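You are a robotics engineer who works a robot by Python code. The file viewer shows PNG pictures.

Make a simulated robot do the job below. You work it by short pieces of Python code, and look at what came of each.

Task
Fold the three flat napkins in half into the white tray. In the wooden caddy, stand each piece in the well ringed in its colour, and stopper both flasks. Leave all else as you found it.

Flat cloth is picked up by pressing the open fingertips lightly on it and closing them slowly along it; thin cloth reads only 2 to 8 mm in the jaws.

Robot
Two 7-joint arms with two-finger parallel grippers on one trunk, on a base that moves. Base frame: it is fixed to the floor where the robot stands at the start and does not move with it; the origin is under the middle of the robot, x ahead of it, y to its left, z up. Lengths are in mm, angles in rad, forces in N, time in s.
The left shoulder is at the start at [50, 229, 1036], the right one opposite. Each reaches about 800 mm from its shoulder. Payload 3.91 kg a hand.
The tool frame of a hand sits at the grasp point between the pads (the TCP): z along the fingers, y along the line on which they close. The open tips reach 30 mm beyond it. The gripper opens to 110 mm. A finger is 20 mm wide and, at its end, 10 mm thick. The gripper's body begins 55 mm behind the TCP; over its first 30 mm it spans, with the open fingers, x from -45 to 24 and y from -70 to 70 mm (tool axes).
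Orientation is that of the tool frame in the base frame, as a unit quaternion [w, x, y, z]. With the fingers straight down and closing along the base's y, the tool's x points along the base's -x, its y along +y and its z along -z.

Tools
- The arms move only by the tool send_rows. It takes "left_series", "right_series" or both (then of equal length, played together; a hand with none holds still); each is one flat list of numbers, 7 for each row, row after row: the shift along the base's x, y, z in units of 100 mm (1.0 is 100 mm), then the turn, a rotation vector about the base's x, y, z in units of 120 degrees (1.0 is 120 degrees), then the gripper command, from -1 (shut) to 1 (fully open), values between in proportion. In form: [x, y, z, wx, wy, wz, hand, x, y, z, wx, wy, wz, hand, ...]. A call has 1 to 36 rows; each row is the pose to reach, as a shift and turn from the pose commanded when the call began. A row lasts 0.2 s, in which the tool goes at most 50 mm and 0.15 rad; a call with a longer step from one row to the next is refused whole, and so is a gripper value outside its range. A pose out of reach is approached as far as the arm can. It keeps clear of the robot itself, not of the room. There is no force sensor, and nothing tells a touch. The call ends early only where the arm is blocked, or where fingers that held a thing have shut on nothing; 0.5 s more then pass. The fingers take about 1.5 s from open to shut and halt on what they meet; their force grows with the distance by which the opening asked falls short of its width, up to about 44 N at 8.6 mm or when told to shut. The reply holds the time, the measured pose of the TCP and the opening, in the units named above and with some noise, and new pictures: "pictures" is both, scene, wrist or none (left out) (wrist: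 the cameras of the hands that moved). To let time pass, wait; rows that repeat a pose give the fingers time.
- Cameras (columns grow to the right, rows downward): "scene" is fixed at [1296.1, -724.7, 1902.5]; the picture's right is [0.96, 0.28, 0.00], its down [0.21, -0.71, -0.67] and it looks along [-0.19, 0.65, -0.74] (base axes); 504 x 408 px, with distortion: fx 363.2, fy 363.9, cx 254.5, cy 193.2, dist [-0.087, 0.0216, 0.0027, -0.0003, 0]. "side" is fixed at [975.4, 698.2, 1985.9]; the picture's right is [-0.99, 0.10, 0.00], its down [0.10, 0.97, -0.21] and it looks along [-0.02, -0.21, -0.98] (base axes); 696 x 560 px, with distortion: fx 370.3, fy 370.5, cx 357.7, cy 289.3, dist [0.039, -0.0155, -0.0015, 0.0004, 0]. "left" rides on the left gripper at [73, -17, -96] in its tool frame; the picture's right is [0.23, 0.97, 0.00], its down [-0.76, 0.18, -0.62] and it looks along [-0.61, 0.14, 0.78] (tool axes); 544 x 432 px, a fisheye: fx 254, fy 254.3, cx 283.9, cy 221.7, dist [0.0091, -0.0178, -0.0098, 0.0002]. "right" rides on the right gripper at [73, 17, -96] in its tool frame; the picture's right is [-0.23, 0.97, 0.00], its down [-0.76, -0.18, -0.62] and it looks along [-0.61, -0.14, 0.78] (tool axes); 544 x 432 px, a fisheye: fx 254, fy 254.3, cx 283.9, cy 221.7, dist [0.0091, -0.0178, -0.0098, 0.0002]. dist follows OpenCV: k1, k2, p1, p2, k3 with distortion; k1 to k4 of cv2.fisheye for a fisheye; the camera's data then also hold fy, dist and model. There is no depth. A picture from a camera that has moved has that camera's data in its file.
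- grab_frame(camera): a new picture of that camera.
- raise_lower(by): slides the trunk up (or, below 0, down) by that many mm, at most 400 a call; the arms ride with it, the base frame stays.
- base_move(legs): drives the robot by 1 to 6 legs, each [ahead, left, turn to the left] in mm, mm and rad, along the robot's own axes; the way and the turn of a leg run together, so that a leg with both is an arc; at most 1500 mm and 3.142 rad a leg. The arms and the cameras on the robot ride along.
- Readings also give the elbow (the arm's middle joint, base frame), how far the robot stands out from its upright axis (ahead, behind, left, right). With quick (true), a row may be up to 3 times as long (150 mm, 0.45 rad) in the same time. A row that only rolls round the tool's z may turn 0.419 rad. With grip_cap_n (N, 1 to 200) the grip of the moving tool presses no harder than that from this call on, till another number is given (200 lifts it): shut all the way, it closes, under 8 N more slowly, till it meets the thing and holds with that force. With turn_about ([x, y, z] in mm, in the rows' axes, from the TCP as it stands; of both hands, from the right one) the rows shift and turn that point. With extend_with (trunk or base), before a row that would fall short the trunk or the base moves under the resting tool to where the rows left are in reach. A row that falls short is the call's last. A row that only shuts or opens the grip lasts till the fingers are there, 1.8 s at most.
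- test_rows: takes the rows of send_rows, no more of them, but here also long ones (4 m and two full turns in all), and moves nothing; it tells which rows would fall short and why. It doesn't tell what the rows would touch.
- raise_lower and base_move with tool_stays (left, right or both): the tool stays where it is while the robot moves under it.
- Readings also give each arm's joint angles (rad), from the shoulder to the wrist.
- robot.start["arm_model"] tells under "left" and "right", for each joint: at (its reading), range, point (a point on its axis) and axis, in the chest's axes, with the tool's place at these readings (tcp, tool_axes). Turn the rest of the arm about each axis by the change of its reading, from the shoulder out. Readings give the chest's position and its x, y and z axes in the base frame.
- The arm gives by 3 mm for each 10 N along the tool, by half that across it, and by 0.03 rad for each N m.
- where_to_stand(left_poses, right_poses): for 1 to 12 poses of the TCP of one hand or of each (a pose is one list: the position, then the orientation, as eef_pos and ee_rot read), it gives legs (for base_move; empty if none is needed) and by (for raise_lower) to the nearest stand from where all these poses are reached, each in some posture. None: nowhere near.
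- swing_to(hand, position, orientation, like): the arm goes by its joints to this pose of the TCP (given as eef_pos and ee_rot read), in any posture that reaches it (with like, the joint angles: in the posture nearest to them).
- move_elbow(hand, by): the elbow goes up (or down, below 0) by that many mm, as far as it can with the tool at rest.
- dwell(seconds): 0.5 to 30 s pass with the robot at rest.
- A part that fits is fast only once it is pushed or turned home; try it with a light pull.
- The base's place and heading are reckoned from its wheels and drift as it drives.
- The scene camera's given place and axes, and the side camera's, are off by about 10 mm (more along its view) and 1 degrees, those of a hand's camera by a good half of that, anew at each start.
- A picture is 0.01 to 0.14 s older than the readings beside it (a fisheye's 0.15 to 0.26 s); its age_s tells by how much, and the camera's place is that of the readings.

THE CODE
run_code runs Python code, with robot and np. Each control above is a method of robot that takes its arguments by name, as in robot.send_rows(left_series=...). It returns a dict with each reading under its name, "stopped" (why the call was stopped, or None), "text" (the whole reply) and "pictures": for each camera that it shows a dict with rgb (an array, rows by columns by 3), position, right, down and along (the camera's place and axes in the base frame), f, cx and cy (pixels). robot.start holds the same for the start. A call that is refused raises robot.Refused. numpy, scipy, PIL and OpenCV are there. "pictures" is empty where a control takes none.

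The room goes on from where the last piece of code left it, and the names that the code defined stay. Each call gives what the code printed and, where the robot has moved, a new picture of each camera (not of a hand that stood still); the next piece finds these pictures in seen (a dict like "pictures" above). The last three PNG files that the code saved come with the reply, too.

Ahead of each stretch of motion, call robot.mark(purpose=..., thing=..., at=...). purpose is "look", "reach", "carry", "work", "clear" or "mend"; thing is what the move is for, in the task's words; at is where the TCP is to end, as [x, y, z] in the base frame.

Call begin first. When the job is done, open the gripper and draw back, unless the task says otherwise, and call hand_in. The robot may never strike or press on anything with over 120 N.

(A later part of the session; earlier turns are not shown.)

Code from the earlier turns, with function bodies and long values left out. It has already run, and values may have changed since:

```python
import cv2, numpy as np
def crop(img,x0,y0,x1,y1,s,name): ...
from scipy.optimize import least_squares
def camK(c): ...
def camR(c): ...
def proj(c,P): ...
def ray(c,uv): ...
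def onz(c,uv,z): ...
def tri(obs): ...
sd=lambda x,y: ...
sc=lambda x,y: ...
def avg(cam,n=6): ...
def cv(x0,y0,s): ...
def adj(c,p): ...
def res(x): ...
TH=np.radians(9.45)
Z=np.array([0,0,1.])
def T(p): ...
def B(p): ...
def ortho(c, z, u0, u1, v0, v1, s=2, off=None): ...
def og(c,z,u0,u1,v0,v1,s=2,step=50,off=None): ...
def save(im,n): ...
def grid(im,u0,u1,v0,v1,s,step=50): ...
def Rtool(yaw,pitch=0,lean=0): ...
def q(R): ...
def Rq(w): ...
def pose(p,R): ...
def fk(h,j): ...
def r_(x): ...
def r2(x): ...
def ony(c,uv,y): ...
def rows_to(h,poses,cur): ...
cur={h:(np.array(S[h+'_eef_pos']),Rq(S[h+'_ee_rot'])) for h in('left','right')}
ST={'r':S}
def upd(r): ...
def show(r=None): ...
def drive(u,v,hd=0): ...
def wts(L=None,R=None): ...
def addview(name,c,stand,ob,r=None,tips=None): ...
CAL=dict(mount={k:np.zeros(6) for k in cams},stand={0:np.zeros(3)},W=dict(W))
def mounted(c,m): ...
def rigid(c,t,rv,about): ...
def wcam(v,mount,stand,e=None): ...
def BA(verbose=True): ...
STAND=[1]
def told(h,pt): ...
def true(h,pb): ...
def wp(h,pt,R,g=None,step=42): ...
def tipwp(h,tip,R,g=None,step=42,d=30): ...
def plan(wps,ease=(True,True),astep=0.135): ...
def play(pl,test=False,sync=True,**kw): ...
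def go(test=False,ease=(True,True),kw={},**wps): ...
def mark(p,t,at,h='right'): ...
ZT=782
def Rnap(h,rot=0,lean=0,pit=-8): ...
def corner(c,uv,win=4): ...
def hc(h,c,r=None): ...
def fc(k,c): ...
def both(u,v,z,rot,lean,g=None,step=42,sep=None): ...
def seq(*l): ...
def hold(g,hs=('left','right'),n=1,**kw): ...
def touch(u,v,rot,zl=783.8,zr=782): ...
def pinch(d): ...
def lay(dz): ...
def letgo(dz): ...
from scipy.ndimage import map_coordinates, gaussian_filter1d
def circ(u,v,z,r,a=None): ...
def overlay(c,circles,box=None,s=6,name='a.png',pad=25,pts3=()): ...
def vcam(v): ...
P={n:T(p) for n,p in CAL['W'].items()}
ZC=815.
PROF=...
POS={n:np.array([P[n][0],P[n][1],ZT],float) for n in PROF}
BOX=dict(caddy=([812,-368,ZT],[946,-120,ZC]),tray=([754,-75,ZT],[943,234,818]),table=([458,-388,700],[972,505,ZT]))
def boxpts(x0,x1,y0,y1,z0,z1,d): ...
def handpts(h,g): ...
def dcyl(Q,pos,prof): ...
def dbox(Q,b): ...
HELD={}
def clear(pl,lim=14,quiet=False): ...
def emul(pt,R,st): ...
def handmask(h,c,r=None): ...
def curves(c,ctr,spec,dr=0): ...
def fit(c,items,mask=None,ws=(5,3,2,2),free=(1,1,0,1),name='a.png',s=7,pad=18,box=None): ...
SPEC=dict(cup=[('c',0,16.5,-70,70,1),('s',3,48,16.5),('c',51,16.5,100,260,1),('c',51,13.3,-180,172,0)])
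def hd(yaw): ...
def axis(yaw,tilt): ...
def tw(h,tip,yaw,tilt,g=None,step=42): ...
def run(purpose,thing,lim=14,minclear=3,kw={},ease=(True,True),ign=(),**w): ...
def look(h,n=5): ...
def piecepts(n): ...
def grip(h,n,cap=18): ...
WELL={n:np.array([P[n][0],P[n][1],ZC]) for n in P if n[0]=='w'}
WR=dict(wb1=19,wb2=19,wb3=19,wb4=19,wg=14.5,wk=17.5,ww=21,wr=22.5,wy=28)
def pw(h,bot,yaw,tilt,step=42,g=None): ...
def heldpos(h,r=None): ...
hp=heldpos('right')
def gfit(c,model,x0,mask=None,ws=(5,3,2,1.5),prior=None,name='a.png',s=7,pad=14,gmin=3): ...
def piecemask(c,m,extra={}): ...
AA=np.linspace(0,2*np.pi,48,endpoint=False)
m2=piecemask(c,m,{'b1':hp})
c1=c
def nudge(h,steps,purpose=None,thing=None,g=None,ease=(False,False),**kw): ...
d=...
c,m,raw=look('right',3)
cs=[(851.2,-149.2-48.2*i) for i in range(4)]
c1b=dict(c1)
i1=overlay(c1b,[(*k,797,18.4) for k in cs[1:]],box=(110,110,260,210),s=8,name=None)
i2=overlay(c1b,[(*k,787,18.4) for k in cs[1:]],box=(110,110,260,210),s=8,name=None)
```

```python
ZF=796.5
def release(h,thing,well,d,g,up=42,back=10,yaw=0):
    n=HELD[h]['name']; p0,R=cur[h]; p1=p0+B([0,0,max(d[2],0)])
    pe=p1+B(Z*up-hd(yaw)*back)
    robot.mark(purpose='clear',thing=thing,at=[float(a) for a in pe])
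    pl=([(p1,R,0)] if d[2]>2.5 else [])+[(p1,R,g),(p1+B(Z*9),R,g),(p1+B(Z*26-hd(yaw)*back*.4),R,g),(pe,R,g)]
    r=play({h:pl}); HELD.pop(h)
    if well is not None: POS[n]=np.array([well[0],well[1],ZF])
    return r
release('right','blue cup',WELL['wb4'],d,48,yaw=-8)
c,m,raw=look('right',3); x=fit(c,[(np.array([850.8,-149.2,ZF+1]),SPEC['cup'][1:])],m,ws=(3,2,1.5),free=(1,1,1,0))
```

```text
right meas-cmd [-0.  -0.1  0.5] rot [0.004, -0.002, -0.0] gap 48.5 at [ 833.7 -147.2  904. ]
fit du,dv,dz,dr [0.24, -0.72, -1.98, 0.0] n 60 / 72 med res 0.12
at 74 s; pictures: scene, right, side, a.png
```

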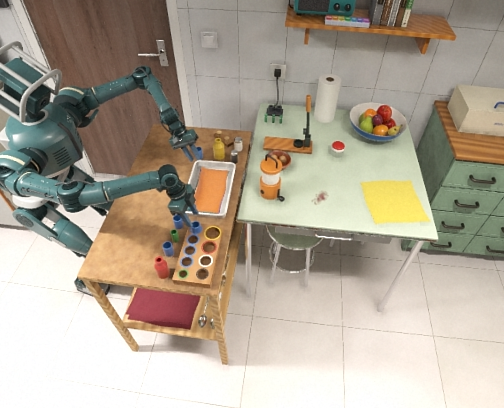

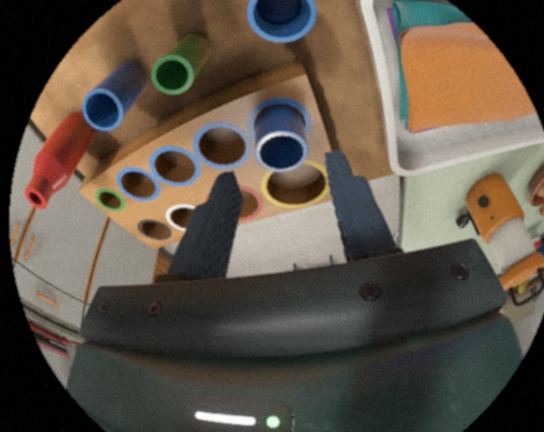

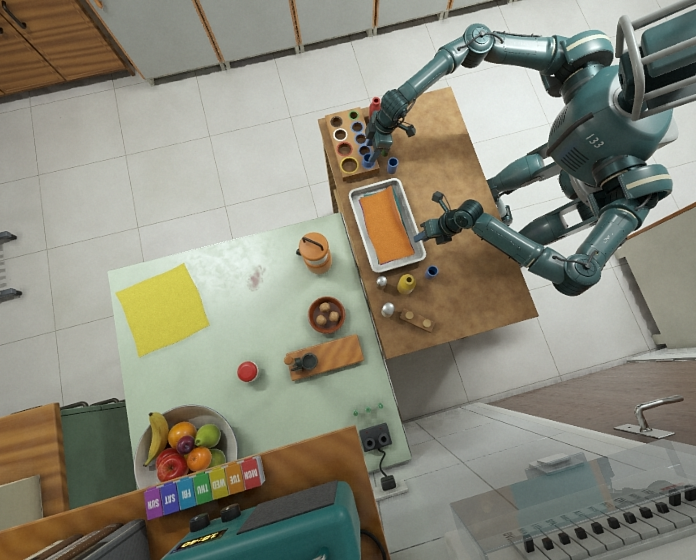

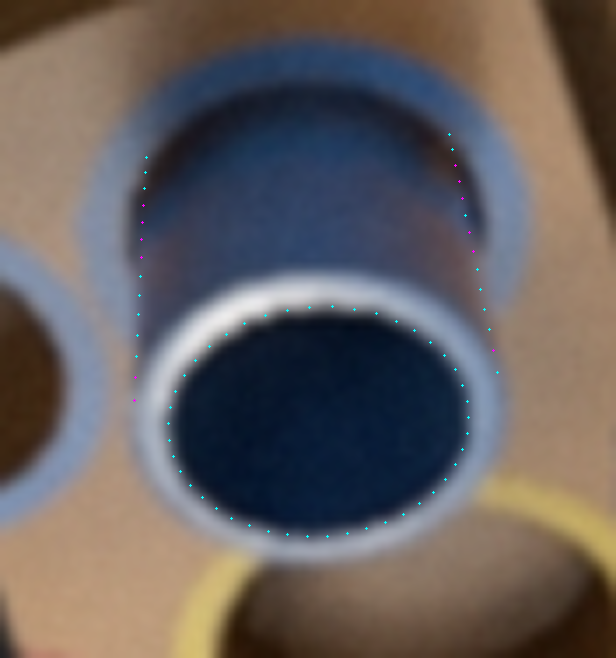

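```python
WR.update(wb1=18.4,wb2=18.4,wb3=18.4,wb4=18.4)
SPEC['yellow']=[('c',0,25.5,-70,70,1),('s',3,62,25.5),('c',100,7.5,-180,172,0)]
tip=POS['yellow']+Z*45+hd(5)*4
run('reach','yellow flask',left=[tw('left',[785,235,900],48,20,55),tw('left',tip-axis(5,20)*20+Z*42,5,20,80)],right=[tw('right',[700,-190,925],-8,10,48),tw('right',[510,-240,950],-8,0,48)]); show()
c,m,raw=look('left'); 
overlay(c,[(*POS['yellow'][:2],ZT+z,r) for z,r in((0,25.5),(64,25.5),(100,13.5),(100,7.5))]+[(*POS['pep'],15.5),(*POS['salt'],19),(*P['st1'],13),(*P['st2'],13),(*POS['b4'][:2],ZT+50,17)],s=4,pad=20);
```

```text
close: {}
14 rows: every row is in reach
left meas-cmd [0.2 0.1 0. ] rot [0.001, 0.002, -0.004] gap 81.1 at [831.3 297.1 916. ]
right meas-cmd [-0.5 -0.2 -0.2] rot [-0.0, -0.002, 0.001] gap 48.5 at [ 509.5 -240.2  979.8]
t 77.6 stopped None base [166.0, 80.2, 0.117] chest [164.3, 78.3, 1036.3]
left T [833.8 297.9 916. ] gap 81.1 z [0.339, 0.03, -0.94] y [-0.084, 0.996, 0.001] j [1.822, 0.604, -1.845, 1.119, -1.536, 1.265, -2.499] elb [ 499.7  425.9 1096.9]
right T [ 512.5 -239.7  979.8] gap 48.5 z [0.002, -0.0, -1.0] y [0.138, 0.99, -0.0] j [2.101, 1.176, -1.698, 2.131, -1.204, 1.768, -2.066] elb [ 323.2 -464.4 1104.1]
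a.png (211, 0, 475, 220) 4
at 78 s; pictures: scene, right, left, side, a.png
```

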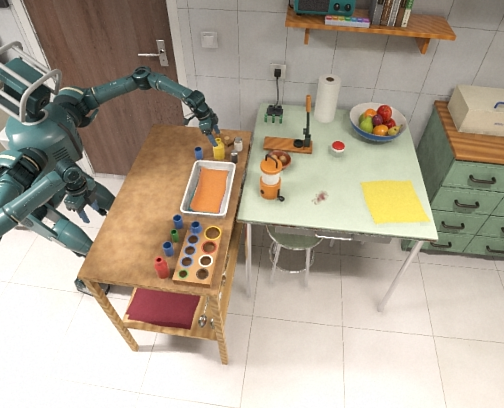

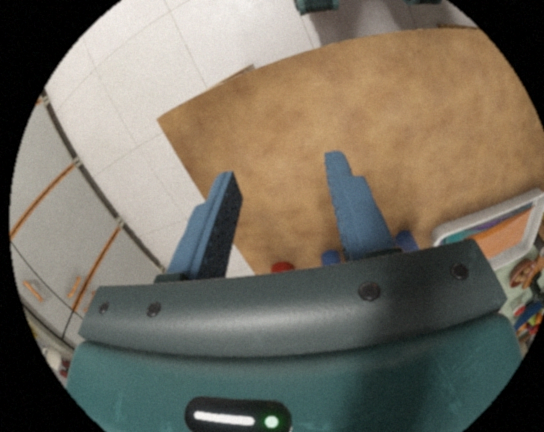

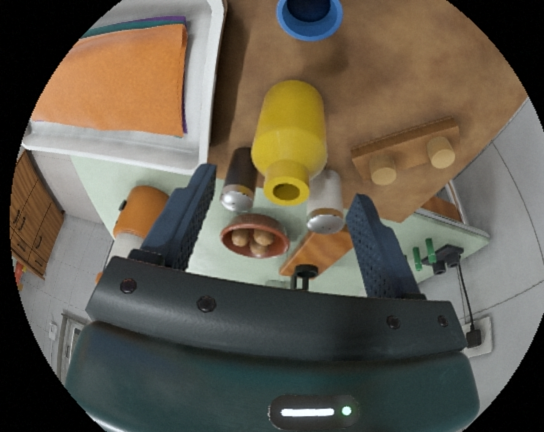

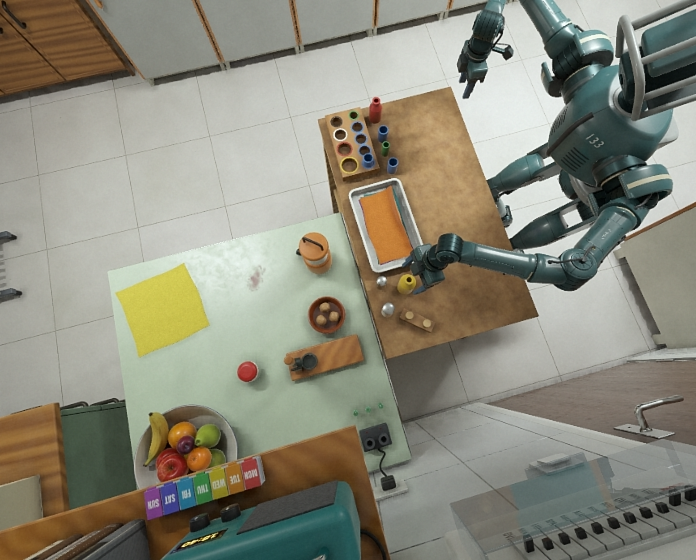

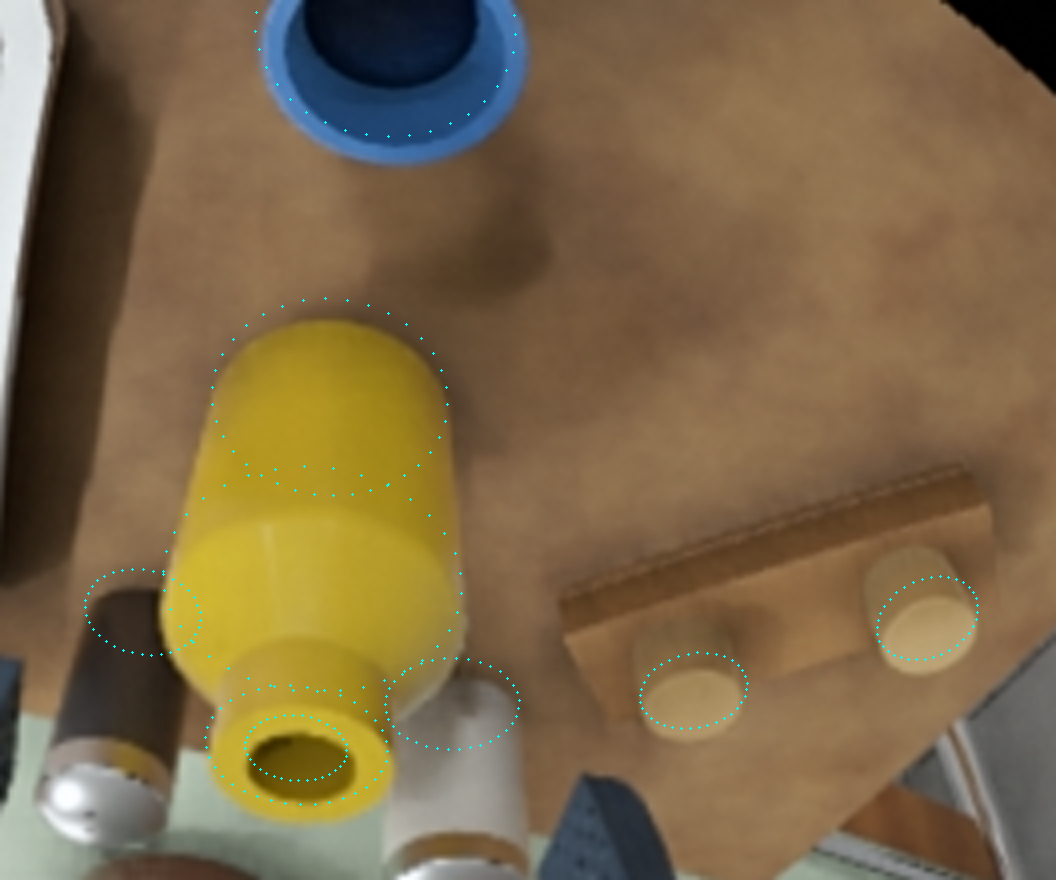

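```python
p0=POS['yellow']
def fl(x): return curves(c,p0+[x[0],x[1],0],[('c',0,x[2]-1,-70,70,1),('s',3,64,x[2]),('c',x[3],x[2],-60,60,0),('c',x[4],x[5],-180,172,0),('c',x[4],x[6],-180,172,0),('c',x[7],x[5],-60,60,0)])
x=gfit(c,fl,[4,0.5,25.5,70,100,13.5,8,88],m,ws=(3,2,1.5),prior=[5,5,1,3,2,1,1,3]); YF=x.copy()
for n in('st1','st2'):
    p0=POS[n]
    y=gfit(c,lambda x:curves(c,p0+[x[0],x[1],0],[('c',34,x[2],-180,172,0),('c',x[3],x[2],-70,70,0)]),[4,0.5,13,16],m,ws=(3,2,1.5),prior=[5,5,1,4],name=n+'.png',s=12)
```

```text
gfit [4.33, 1.98, 26.09, 69.42, 99.82, 13.93, 8.24, 85.51] n 159 / 163 med 0.15
gfit [3.49, 1.78, 12.21, 16.46] n 50 / 61 med 0.11
gfit [3.16, 3.03, 12.32, 16.78] n 61 / 61 med 0.1
at 78 s; pictures: a.png, st1.png, st2.png
```

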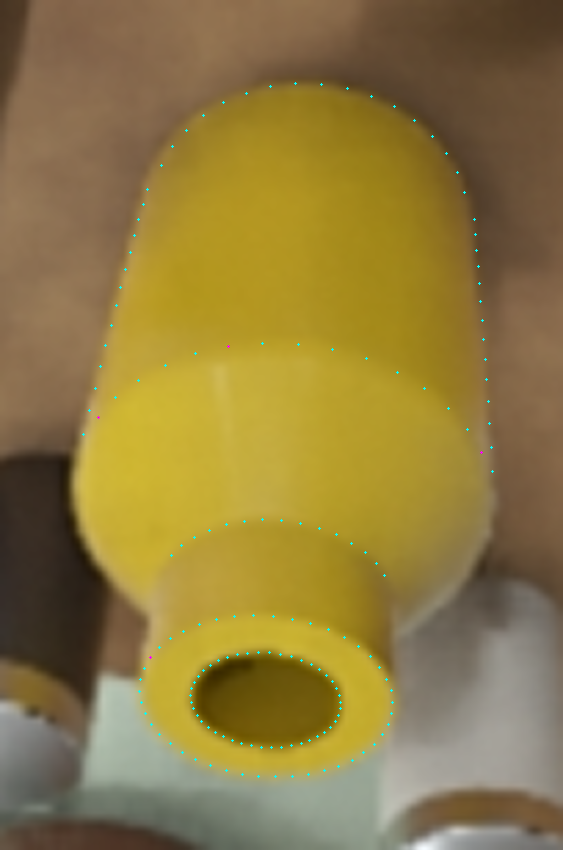

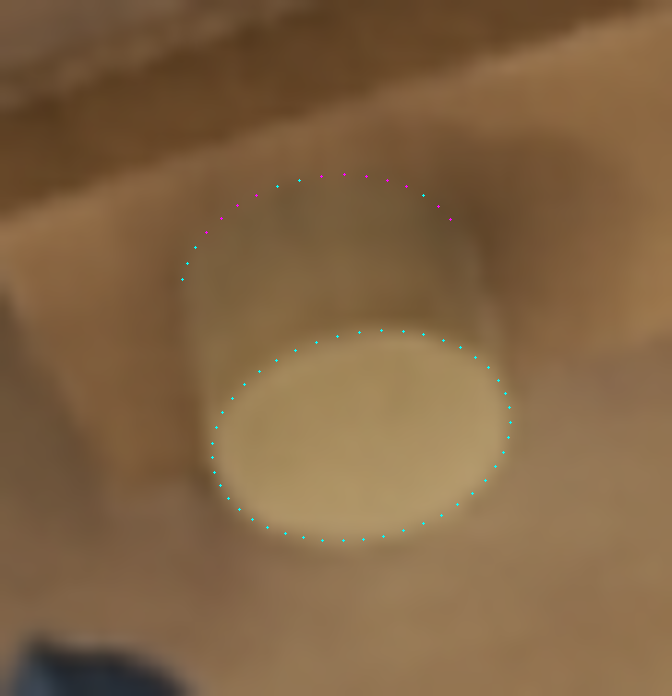

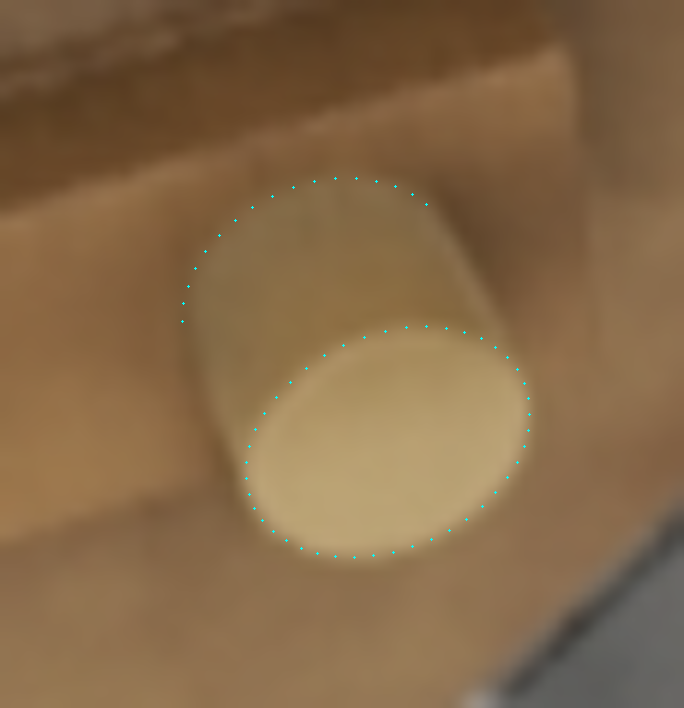

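```python
PROF['yellow']=[(0,69.5,26),(69.5,75,24),(75,80,21),(80,85.5,17),(85.5,100,14)]
POS['yellow'][:2]+=YF[:2]
tip=POS['yellow']+Z*44+hd(5)*4
run('reach','yellow flask',left=[tw('left',tip,5,20,70,step=18)])
grip('left','yellow',25)
run('carry','yellow flask',left=[pw('left',POS['yellow']+[0,0,22],5,20,16),pw('left',POS['yellow']+[-10,-25,100],0,20,30)],ign=[('held','table')]); show()
c,m,raw=look('left'); hp=heldpos('left')
def flm(p0,S=YF):
    return lambda x: curves(c,p0+[x[0],x[1],x[2]],[('c',0,S[2]-1,-70,70,1),('s',3,S[3]-4,S[2]),('c',S[3],S[2],-60,60,0),('c',S[4],S[5],-180,172,0),('c',S[4],S[6],-180,172,0),('c',S[7],S[5],-60,60,0)])
x=gfit(c,flm(hp),[0,0,0],m,ws=(3,2,1.5),prior=[4,4,4])
```

```text
close: {('left', 'fing', 'yellow'): (9.0, 5)}
5 rows: every row is in reach
left meas-cmd [ 0.1 -0.1  0.2] rot [0.001, 0.003, -0.004] gap 69.6 at [842.4 299.5 854.4]
left meas-cmd [ 0.1 -0.5  0. ] rot [0.001, 0.003, -0.004] gap 51.1 at [842.3 299.1 854.2]
held yellow bottom in tool [18.7  0.  70. ]
close: {('left', 'held', 'table'): (2.2, 1)}
6 rows: every row is in reach
left meas-cmd [ 0.2 -0.5 -0.2] rot [0.002, -0.002, -0.004] gap 51.1 at [832.2 274.7 954. ]
t 82.0 stopped None base [166.0, 80.2, 0.117] chest [164.5, 78.4, 1036.3]
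left T [834.8 275.5 954. ] gap 51.1 z [0.344, 0.0, -0.939] y [0.004, 1.0, 0.002] j [1.859, 0.56, -1.787, 1.084, -1.515, 1.332, -2.583] elb [ 503.7  413.9 1110. ]
right T [ 512.8 -239.6  979.7] gap 48.5 z [0.002, -0.0, -1.0] y [0.138, 0.99, -0.0] j [2.101, 1.176, -1.698, 2.129, -1.204, 1.766, -2.068] elb [ 323.2 -464.4 1104.1]
gfit [-0.08, -0.06, 0.55] n 48 / 163 med 0.43
at 82 s; pictures: scene, left, side, a.png
```

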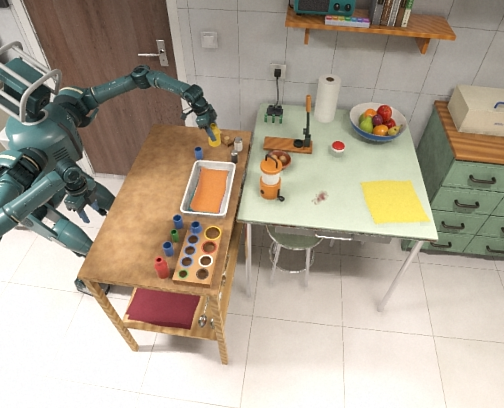

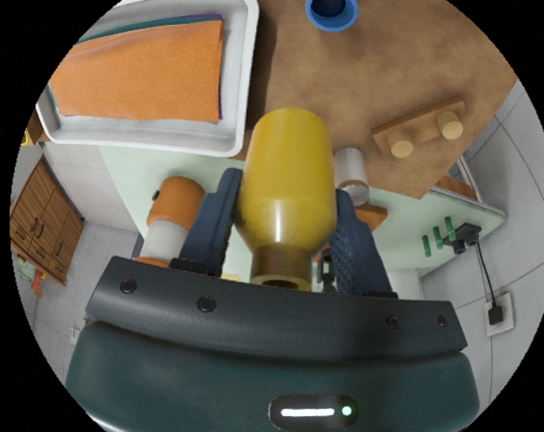

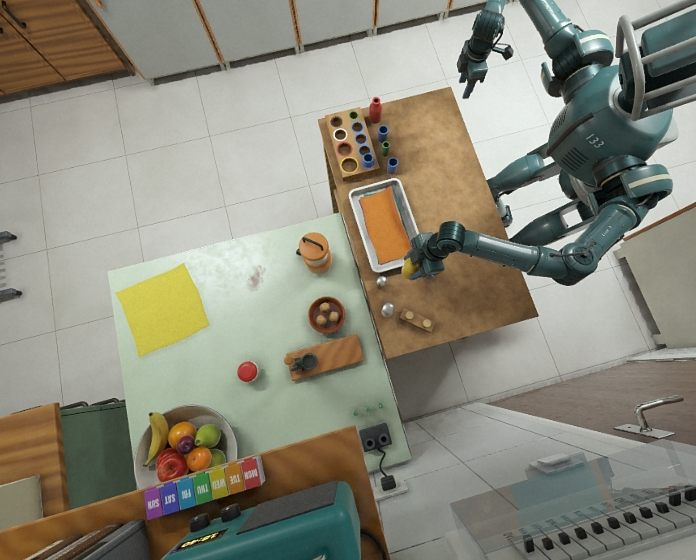

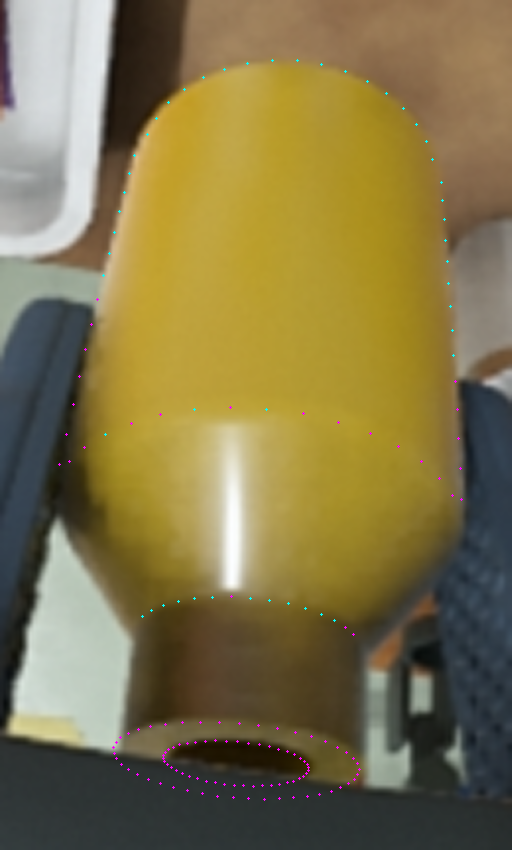

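```python
def legs_to(goals):
    x,y,a=ST['r']['robot x, y, heading']; ca=np.array(ST['r']['chest axes']); a=np.arctan2(ca[0,1],ca[0,0]); x,y=ST['r']['chest position'][:2]; L=[]
    for u,v,hdg in goals:
        g=B([u,v,0])[:2]; d=g-[x,y]; th=TH+np.radians(hdg)-a
        c_,s_=np.cos(-a-th/2),np.sin(-a-th/2); k=1/np.sinc(th/2/np.pi)
        L.append([float(k*(c_*d[0]-s_*d[1])),float(k*(s_*d[0]+c_*d[1])),float(th)]); x,y=g; a+=th
    return L
L=legs_to([(122,0,-12),(132,-100,-48)]); print(L)
mark('carry','yellow flask',[905,-160,905],'left')
r=robot.base_move(legs=L,tool_stays='left'); upd(r); print(r['text']); show(); print(T(r['chest position']))
```

```text
[[-46.463376970982885, -56.66009593788257, -0.16740974669923014], [59.63640398346434, -82.96046691080218, -0.6283185307179587]]
time_s: 88.4
left_eef_pos: [772.5, 418.5, 954.3]
left_ee_rot: [0.172, -0.086, 0.981, 0.018]
left_finger_gap: 51.1
left_joint angles: [2.218, 1.782, -1.702, 1.323, -1.915, 1.679, -2.96]
left_elbow: [436.0, 394.0, 1007.1]
right_eef_pos: [307.7, -473.9, 979.6]
right_ee_rot: [0.001, 0.312, 0.95, 0.0]
right_finger_gap: 48.5
right_joint angles: [2.1, 1.176, -1.698, 2.131, -1.206, 1.766, -2.068]
right_elbow: [34.0, -582.0, 1103.9]
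trunk travel left (down, up): [-257.0, 246.0]
robot x, y, heading: [148.4, -61.5, -0.538]
stands out: [400.0, 300.0, 770.0, 570.0]
chest position: [148.1, -58.6, 1037.0]
chest axes: [[0.8592, -0.5116, -0.0001], [0.5116, 0.8592, -0.0003], [0.0003, 0.0002, 1.0]]
cut short: leg 2
t 88.4 stopped None base [148.4, -61.5, -0.538] chest [148.1, -58.6, 1037.0]
left T [830.7 286.  954.3] gap 51.1 z [0.341, 0.009, -0.94] y [-0.011, 1.0, 0.006] j [2.218, 1.782, -1.702, 1.323, -1.915, 1.679, -2.96] elb [ 494.8  317.1 1007.1]
right T [ 225.7 -518.   979.6] gap 48.5 z [0.002, -0.001, -1.0] y [0.717, 0.697, 0.001] j [2.1, 1.176, -1.698, 2.131, -1.206, 1.766, -2.068] elb [ -62.  -579.7 1103.9]
[ 136.5  -82.1 1037. ]
at 88 s; pictures: scene, right, left, side
```

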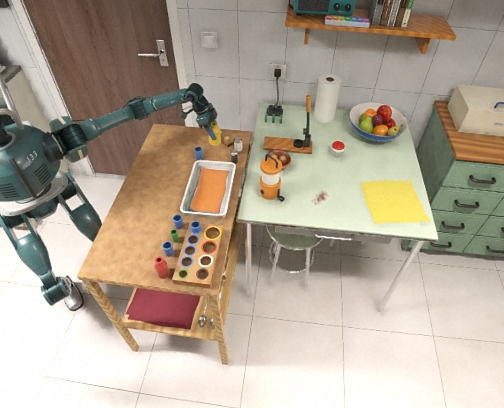

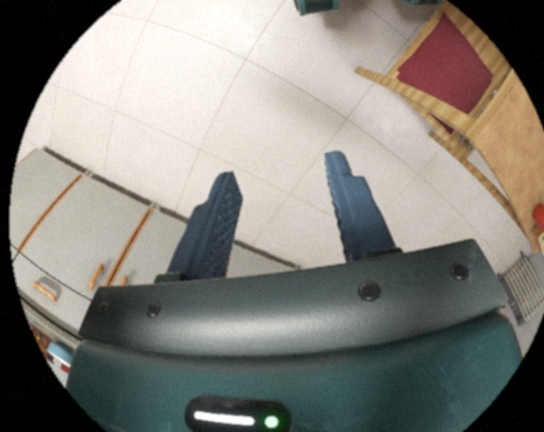

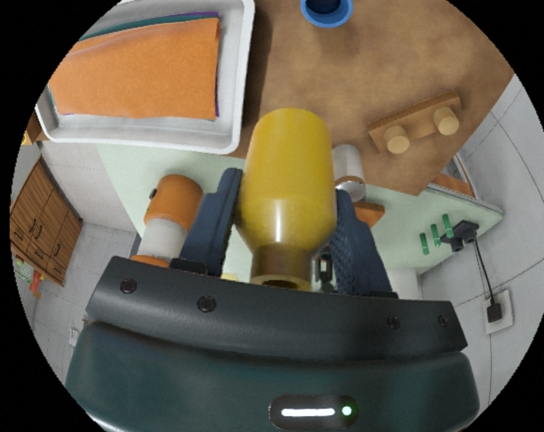

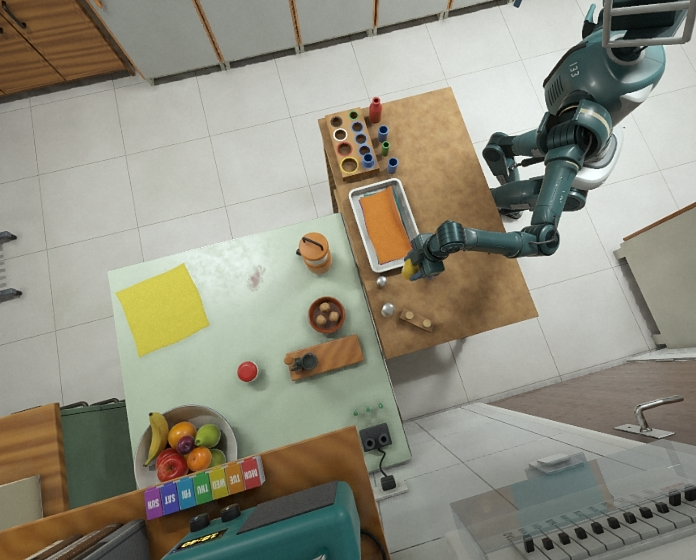

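```python
L=legs_to([(136,-103,-48)]); print(L)
mark('carry','yellow flask',[905,-160,905],'left')
r=robot.base_move(legs=L); upd(r); print(r['text']); show(); print(T(r['chest position']))
CAL['stand'][2]=CAL['stand'][1].copy(); STAND[0]=2
c,m,raw=look('left'); hp=heldpos('left'); print(hp)
save(og(c,811,740,980,-200,300,2,25),'a.png')
```

```text
[[14.207146933505806, -15.32929344864558, -0.1357663735464607]]
time_s: 89.7
left_eef_pos: [833.8, 309.2, 954.4]
left_ee_rot: [0.174, -0.02, 0.985, 0.006]
left_finger_gap: 51.1
left_joint angles: [2.218, 1.782, -1.702, 1.323, -1.913, 1.679, -2.96]
left_elbow: [497.1, 330.0, 1007.1]
right_eef_pos: [253.5, -512.9, 979.5]
right_ee_rot: [0.001, 0.375, 0.927, 0.0]
right_finger_gap: 48.5
right_joint angles: [2.1, 1.176, -1.698, 2.131, -1.206, 1.766, -2.068]
right_elbow: [-31.9, -583.0, 1104.0]
trunk travel left (down, up): [-257.0, 246.0]
robot x, y, heading: [149.2, -82.2, -0.669]
stands out: [400.0, 300.0, 770.0, 570.0]
chest position: [150.9, -79.7, 1037.0]
chest axes: [[0.7828, -0.6223, -0.0001], [0.6223, 0.7828, 0.0], [0.0001, 0.0, 1.0]]
t 89.7 stopped None base [149.2, -82.2, -0.669] chest [150.9, -79.7, 1037.0]
left T [873.3 168.1 954.4] gap 51.1 z [0.341, -0.038, -0.939] y [0.123, 0.992, 0.005] j [2.218, 1.782, -1.702, 1.323, -1.913, 1.679, -2.96] elb [ 544.5  243.9 1007.1]
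right T [ 165.8 -547.6  979.5] gap 48.5 z [0.002, -0.001, -1.0] y [0.804, 0.595, 0.001] j [2.1, 1.176, -1.698, 2.131, -1.206, 1.766, -2.068] elb [-127.2 -569.9 1104. ]
[ 135.8 -103.4 1037. ]
[877.1 166.8 882.2]
at 90 s; pictures: scene, right, left, side, a.png
```

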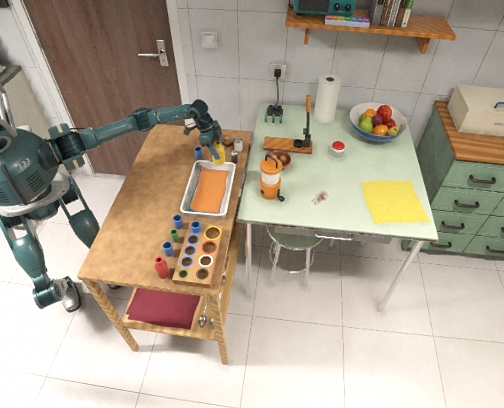

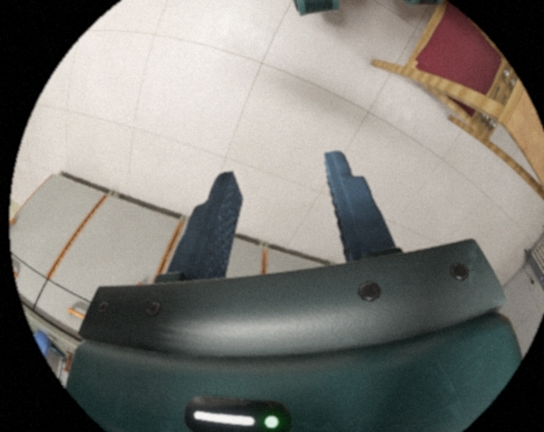

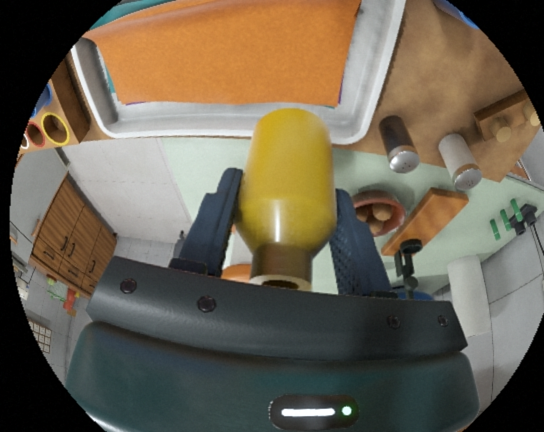

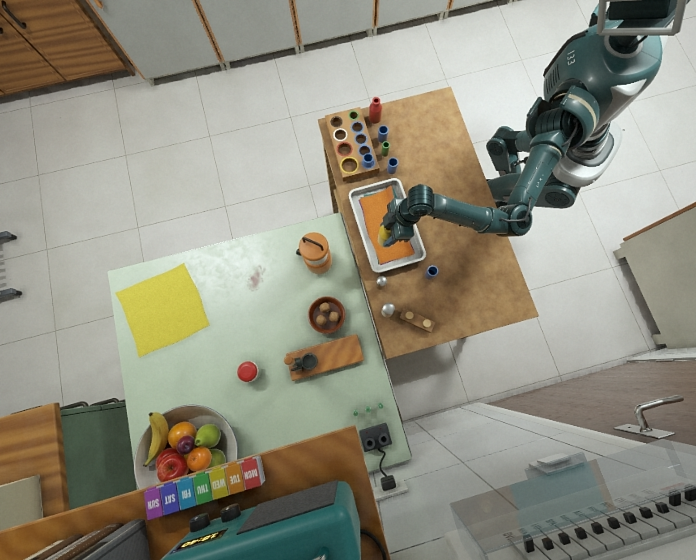

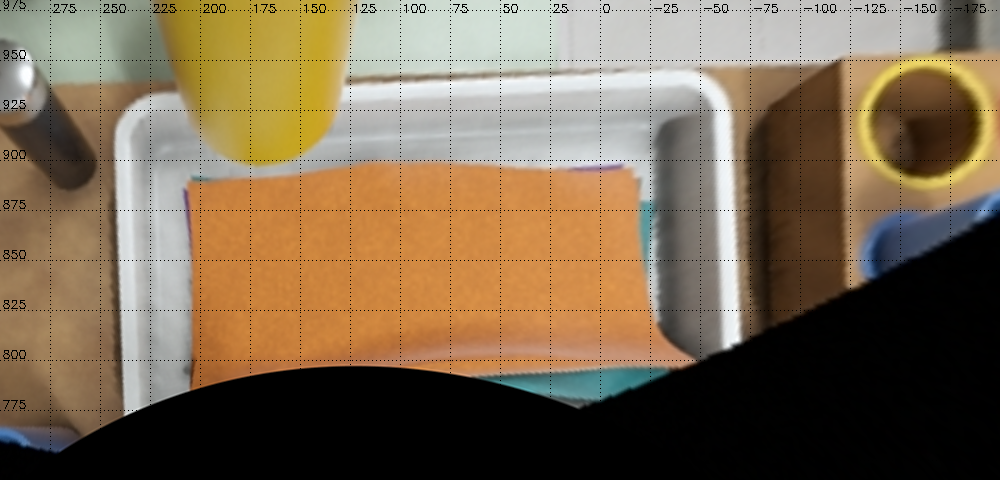

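```python
CAL['stand'][2]=CAL['stand'][1]+np.r_[B([1.7,-5.3,0])[:2],-0.015]
w=WELL['wy']
run('carry','yellow flask',left=[pw('left',[910,-125,868],-6,20),pw('left',w+Z*22,-8,20,22)]); show()
c,m,raw=look('left'); hp=heldpos('left'); print('held',hp,'well',w)
x=gfit(c,flm(hp),[0,0,0],m,ws=(3,2,1.5),prior=[4,4,4],name=None)
overlay(c,[(*WELL[n],WR[n]) for n in WELL],s=4,name='b.png');
```

```text
close: {}
10 rows: every row is in reach
left meas-cmd [ 0.1 -0.7 -0.3] rot [-0.004, 0.002, 0.0] gap 51.1 at [ 906.2 -159.5  908.9]
t 92.1 stopped None base [149.2, -82.3, -0.669] chest [151.3, -80.1, 1036.0]
left T [ 909.7 -150.2  908.9] gap 51.1 z [0.337, -0.052, -0.94] y [0.139, 0.99, -0.004] j [1.895, 1.098, -1.908, 1.166, -1.655, 1.33, -2.37] elb [ 639.7   79.  1079.8]
right T [ 165.9 -547.7  979.6] gap 48.5 z [0.002, -0.001, -1.0] y [0.804, 0.595, 0.001] j [2.101, 1.176, -1.698, 2.129, -1.204, 1.768, -2.068] elb [-127.2 -569.9 1104. ]
held [ 912.4 -160.7  836.7] well [ 912.5 -159.7  815. ]
gfit [0.34, 0.26, -0.03] n 49 / 163 med 0.46
b.png (37, 0, 374, 173) 4
at 92 s; pictures: scene, left, side, b.png
```

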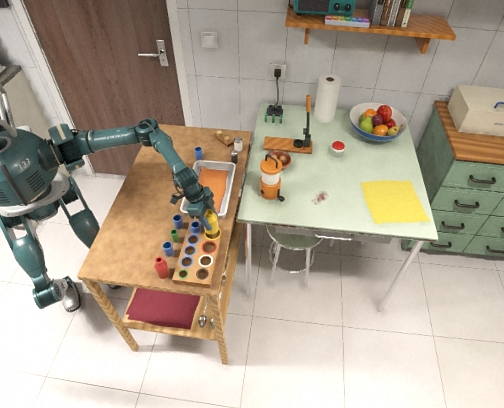

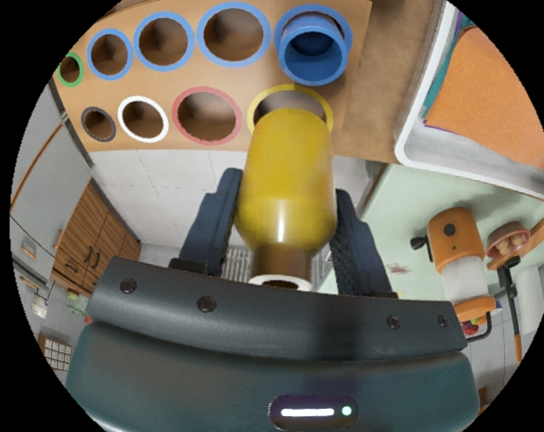

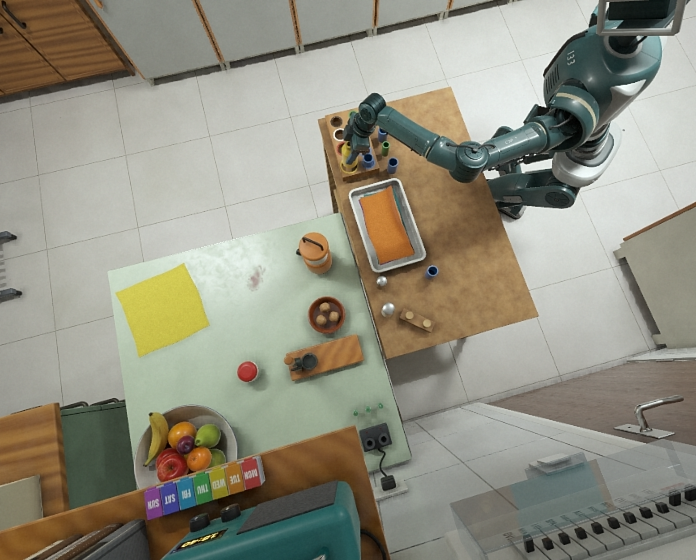

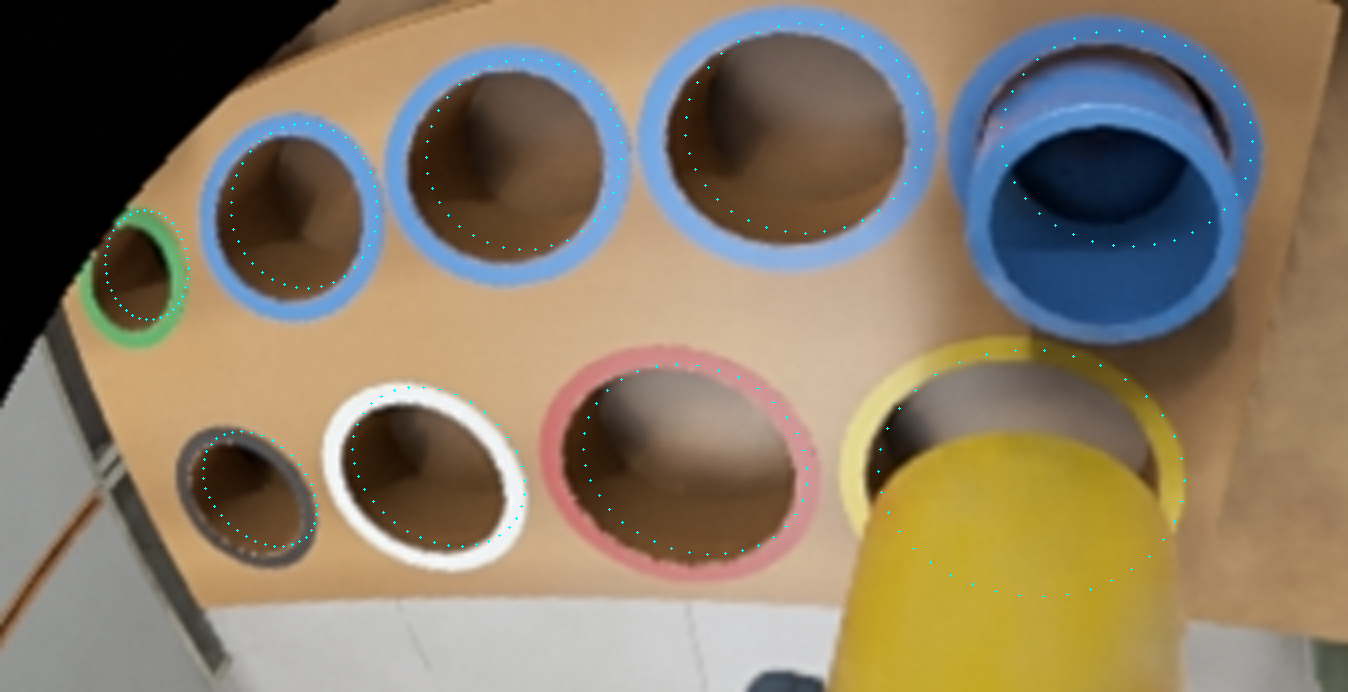

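```python
m2=piecemask(c,m,{'yellow':hp}); LAY={}
for n in WELL:
    w=WELL[n]; print(n,end=' ')
    x=gfit(c,lambda x:[circ(w[0]+x[0],w[1]+x[1],ZC,r,AA) for r in x[2:4]],[1.5,-4,WR[n],WR[n]+5],m2,ws=(2.5,2,1.5),prior=[5,5,1.5,1.5],name=None); LAY[n]=np.r_[w[:2]+x[:2],x[2:4]]
for n in LAY: print(n,np.round(LAY[n],2).tolist())
overlay(c,[(*LAY[n][:2],ZC,r) for n in LAY for r in LAY[n][2:]]+[(*LAY[n][:2],ZF,LAY[n][2]) for n in('wb3','wb2','wr','ww','wk')],s=4,name='b.png');
```

```text
wg gfit [1.49, -6.7, 14.44, 19.56] n 85 / 96 med 0.16
wb1 gfit [1.81, -4.58, 18.89, 23.78] n 96 / 96 med 0.11
wb2 gfit [1.9, -3.94, 18.82, 23.63] n 96 / 96 med 0.1
wb3 gfit [1.9, -2.98, 18.72, 23.53] n 90 / 96 med 0.1
wb4 gfit [3.14, -2.94, 18.9, 23.42] n 25 / 96 med 0.12
wk gfit [2.1, -6.11, 16.73, 22.16] n 95 / 96 med 0.12
ww gfit [2.8, -4.99, 20.35, 25.42] n 96 / 96 med 0.11
wr gfit [1.92, -3.7, 23.61, 28.58] n 96 / 96 med 0.14
wy gfit [1.74, -3.34, 27.27, 31.92] n 50 / 96 med 0.15
wg [848.54, -350.59, 14.44, 19.56]
wb1 [848.55, -299.98, 18.89, 23.78]
wb2 [848.46, -250.81, 18.82, 23.63]
wb3 [848.34, -202.13, 18.72, 23.53]
wb4 [848.28, -153.79, 18.9, 23.42]
wk [915.44, -340.85, 16.73, 22.16]
ww [915.22, -286.65, 20.35, 25.42]
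wr [914.54, -227.51, 23.61, 28.58]
wy [914.21, -163.04, 27.27, 31.92]
b.png (31, 0, 377, 178) 4
at 92 s; pictures: b.png
```

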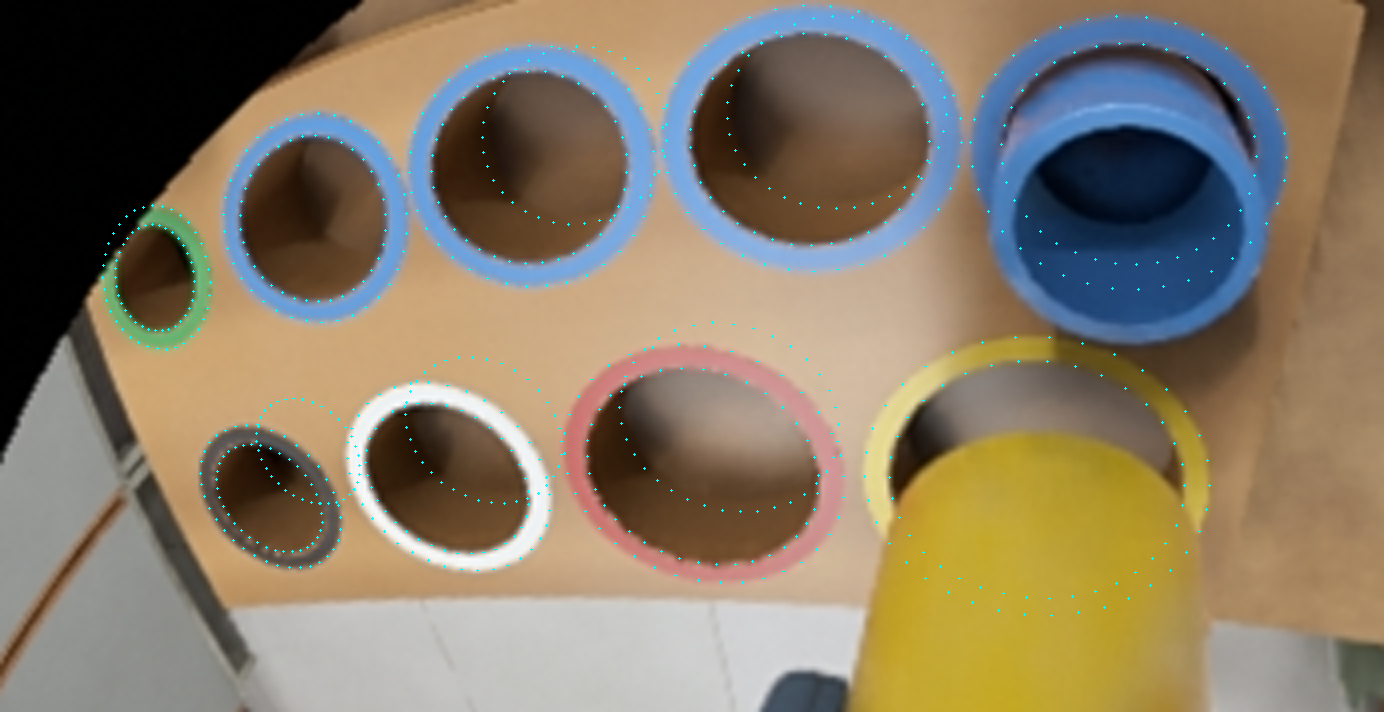

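```python
WELL.update({n:np.array([LAY[n][0],-153.8+(LAY[n][1]+153.8)*0.988,ZC]) for n in LAY}); WR.update({n:LAY[n][2]*0.99 for n in LAY})
for n in('b2','b3','green','red'): POS[n][:2]+=[2,-3]
POS['b1'][:2]=WELL['wb4'][:2]; BOX['caddy']=([814,-372,ZT],[948,-123,ZC])
def insert(h,thing,dxy,zfloor=793):
    z0=heldpos(h)[2]
    d=nudge(h,[([*dxy,ZC+7-z0],8),([*dxy,ZC-4-z0],5.5)],'carry',thing)
    if d[2]>1.0: print('on the rim?'); return d,False
    d=nudge(h,[([0,0,zfloor+5-(ZC-4)],8),([0,0,zfloor-(ZC-4)],4)]); print('bottom',heldpos(h)); return d,True
d,ok=insert('left','yellow flask',[1.3,-2.6])
c,m,raw=look('left',3); crop(c['rgb'],200,60,380,260,4,'a.png')
```

```text
left meas-cmd [ 0.3 -0.1 -0.3] rot [-0.002, 0.002, 0.001] gap 51.1 at [ 907.7 -161.5  883.2]
left meas-cmd [ 0.2 -0.2  0. ] rot [-0.004, 0.002, 0.0] gap 51.1 at [ 907.5 -161.7  865.5]
bottom [ 913.8 -162.9  793.3]
at 94 s; pictures: scene, left, side, a.png
```

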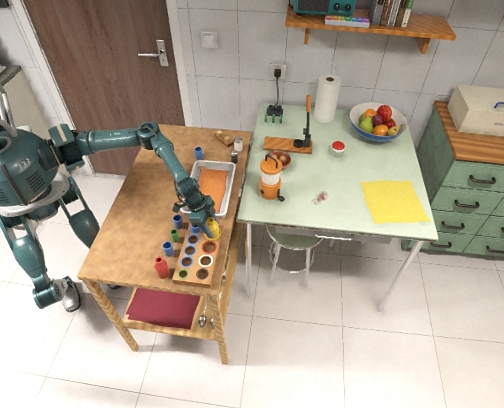

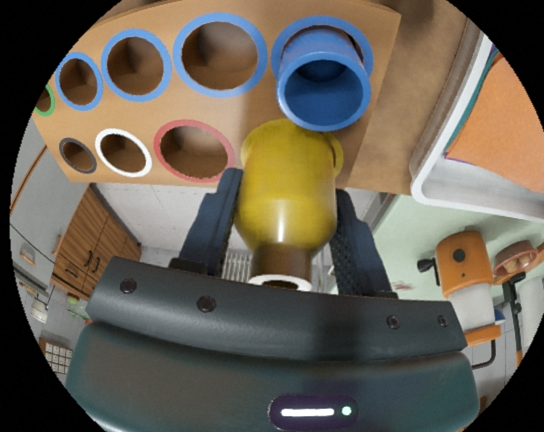

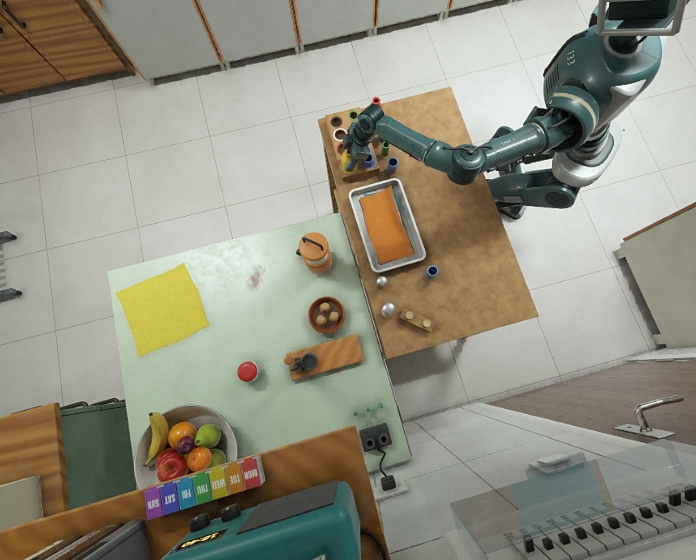

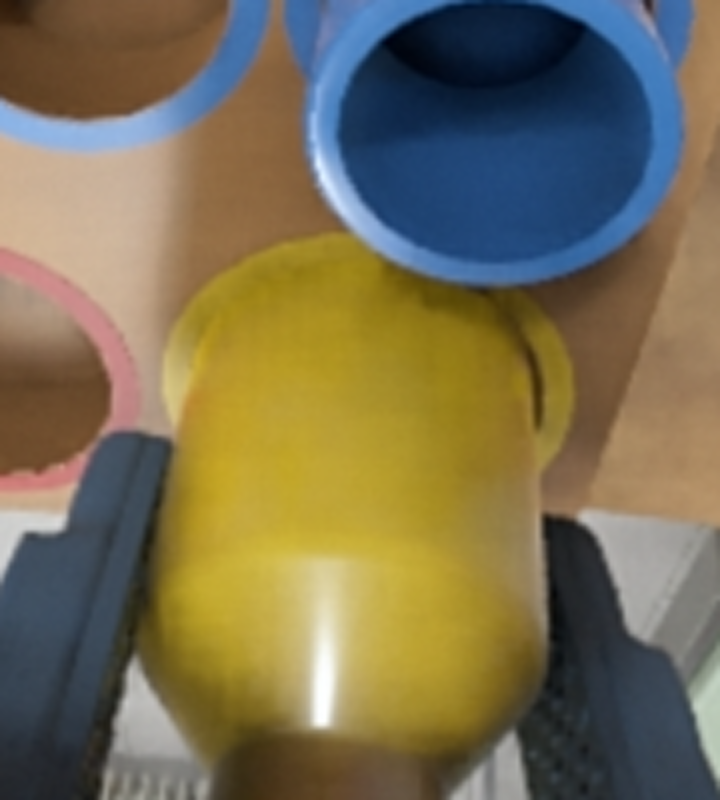

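```python
def seat(h,d,st=4,n=3):
    for i in range(n):
        if d[2]>0.9: break
        d=nudge(h,[([0,0,-st],st)])
    print('bottom',heldpos(h),'give',d); return d
d=seat('left',d)
```

```text
left meas-cmd [-0.1 -0.4  3.9] rot [-0.002, 0.002, 0.001] gap 51.1 at [ 907.3 -161.8  865.4]
bottom [ 913.5 -162.9  793.2] give [-0.1 -0.4  3.9]
at 95 s; pictures: scene, side
```

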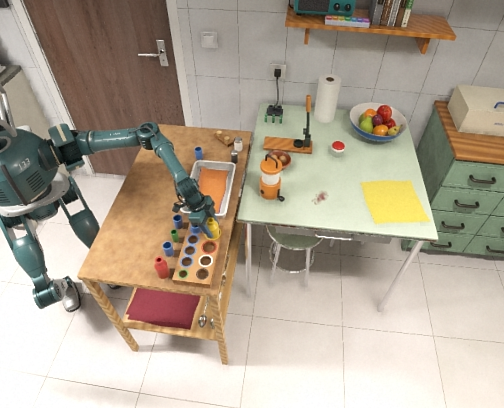

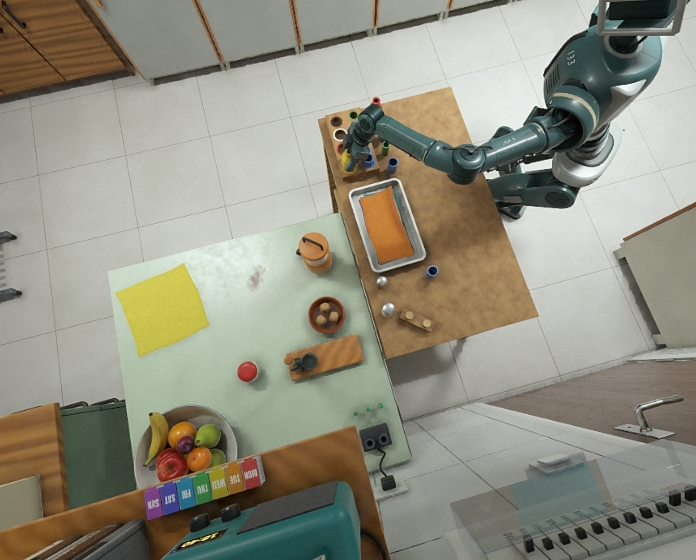

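```python
ZF=793.2
def release(h,thing,well,d,g,up=42,back=10,yaw=0):
    n=HELD[h]['name']; p0,R=cur[h]; p1=p0+B([0,0,max(d[2],0)])
    pe=p1+B(Z*up-hd(yaw)*back)
    robot.mark(purpose='clear',thing=thing,at=[float(a) for a in pe])
    k=int(np.ceil(up/24)); pl=([(p1,R,0)] if d[2]>2.5 else [])+[(p1,R,g),(p1+B(Z*9),R,g)]+[(p1+B(Z*9)+(pe-p1-B(Z*9))*(i+1)/k,R,g) for i in range(k)]
    HELD.pop(h)
    if well is not None: POS[n]=np.array([well[0],well[1],ZF])
    clear({h:pl}); return play({h:pl})
release('left','yellow flask',WELL['wy'],d,70,up=66,back=22,yaw=-8)
c,m,raw=look('left'); x=gfit(c,flm(POS['yellow']),[0,0,0],m,ws=(3,2,1.5),prior=[4,4,4],name='b.png')
POS['pep'][:2]+=[1,0]
tip=POS['pep']+Z*38+hd(28)*4
run('reach','dark shaker',left=[tw('left',[885,-95,908],-2,21,68),tw('left',tip-axis(28,30)*20+Z*26,28,30,56)]); show()
c,m,raw=look('left')
overlay(c,[(*POS[n][:2],ZT+z,PROF[n][0][2]) for n in('pep','salt') for z in(0,50)]+[(*P['st1'],12.3),(*P['st2'],12.3)],s=5,pad=25);
```

```text
close: {('left', 'fing', 'yellow'): (-25.4, 1)}
left meas-cmd [-0.  -0.7  0.3] rot [-0.002, 0.002, 0.001] gap 70.1 at [ 885.6 -158.7  931.7]
gfit [-0.65, 0.07, 0.18] n 149 / 163 med 0.14
close: {}
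12 rows: every row is in reach
left meas-cmd [0.3 0.  0.2] rot [-0.004, -0.0, -0.001] gap 56.2 at [903.7 261.6 889.5]
t 99.2 stopped None base [149.2, -82.3, -0.669] chest [151.1, -79.8, 1036.8]
left T [900.5 270.8 889.5] gap 56.2 z [0.442, 0.231, -0.867] y [-0.468, 0.884, -0.004] j [2.082, 1.869, -1.787, 1.218, -2.122, 1.36, -2.475] elb [523.  260.8 997.7]
right T [ 165.7 -547.7  979.6] gap 48.5 z [0.002, -0.001, -1.0] y [0.804, 0.595, 0.001] j [2.1, 1.176, -1.698, 2.131, -1.206, 1.766, -2.068] elb [-127.4 -569.7 1104. ]
a.png (241, 63, 529, 239) 5
at 99 s; pictures: scene, left, side, b.png, a.png
```

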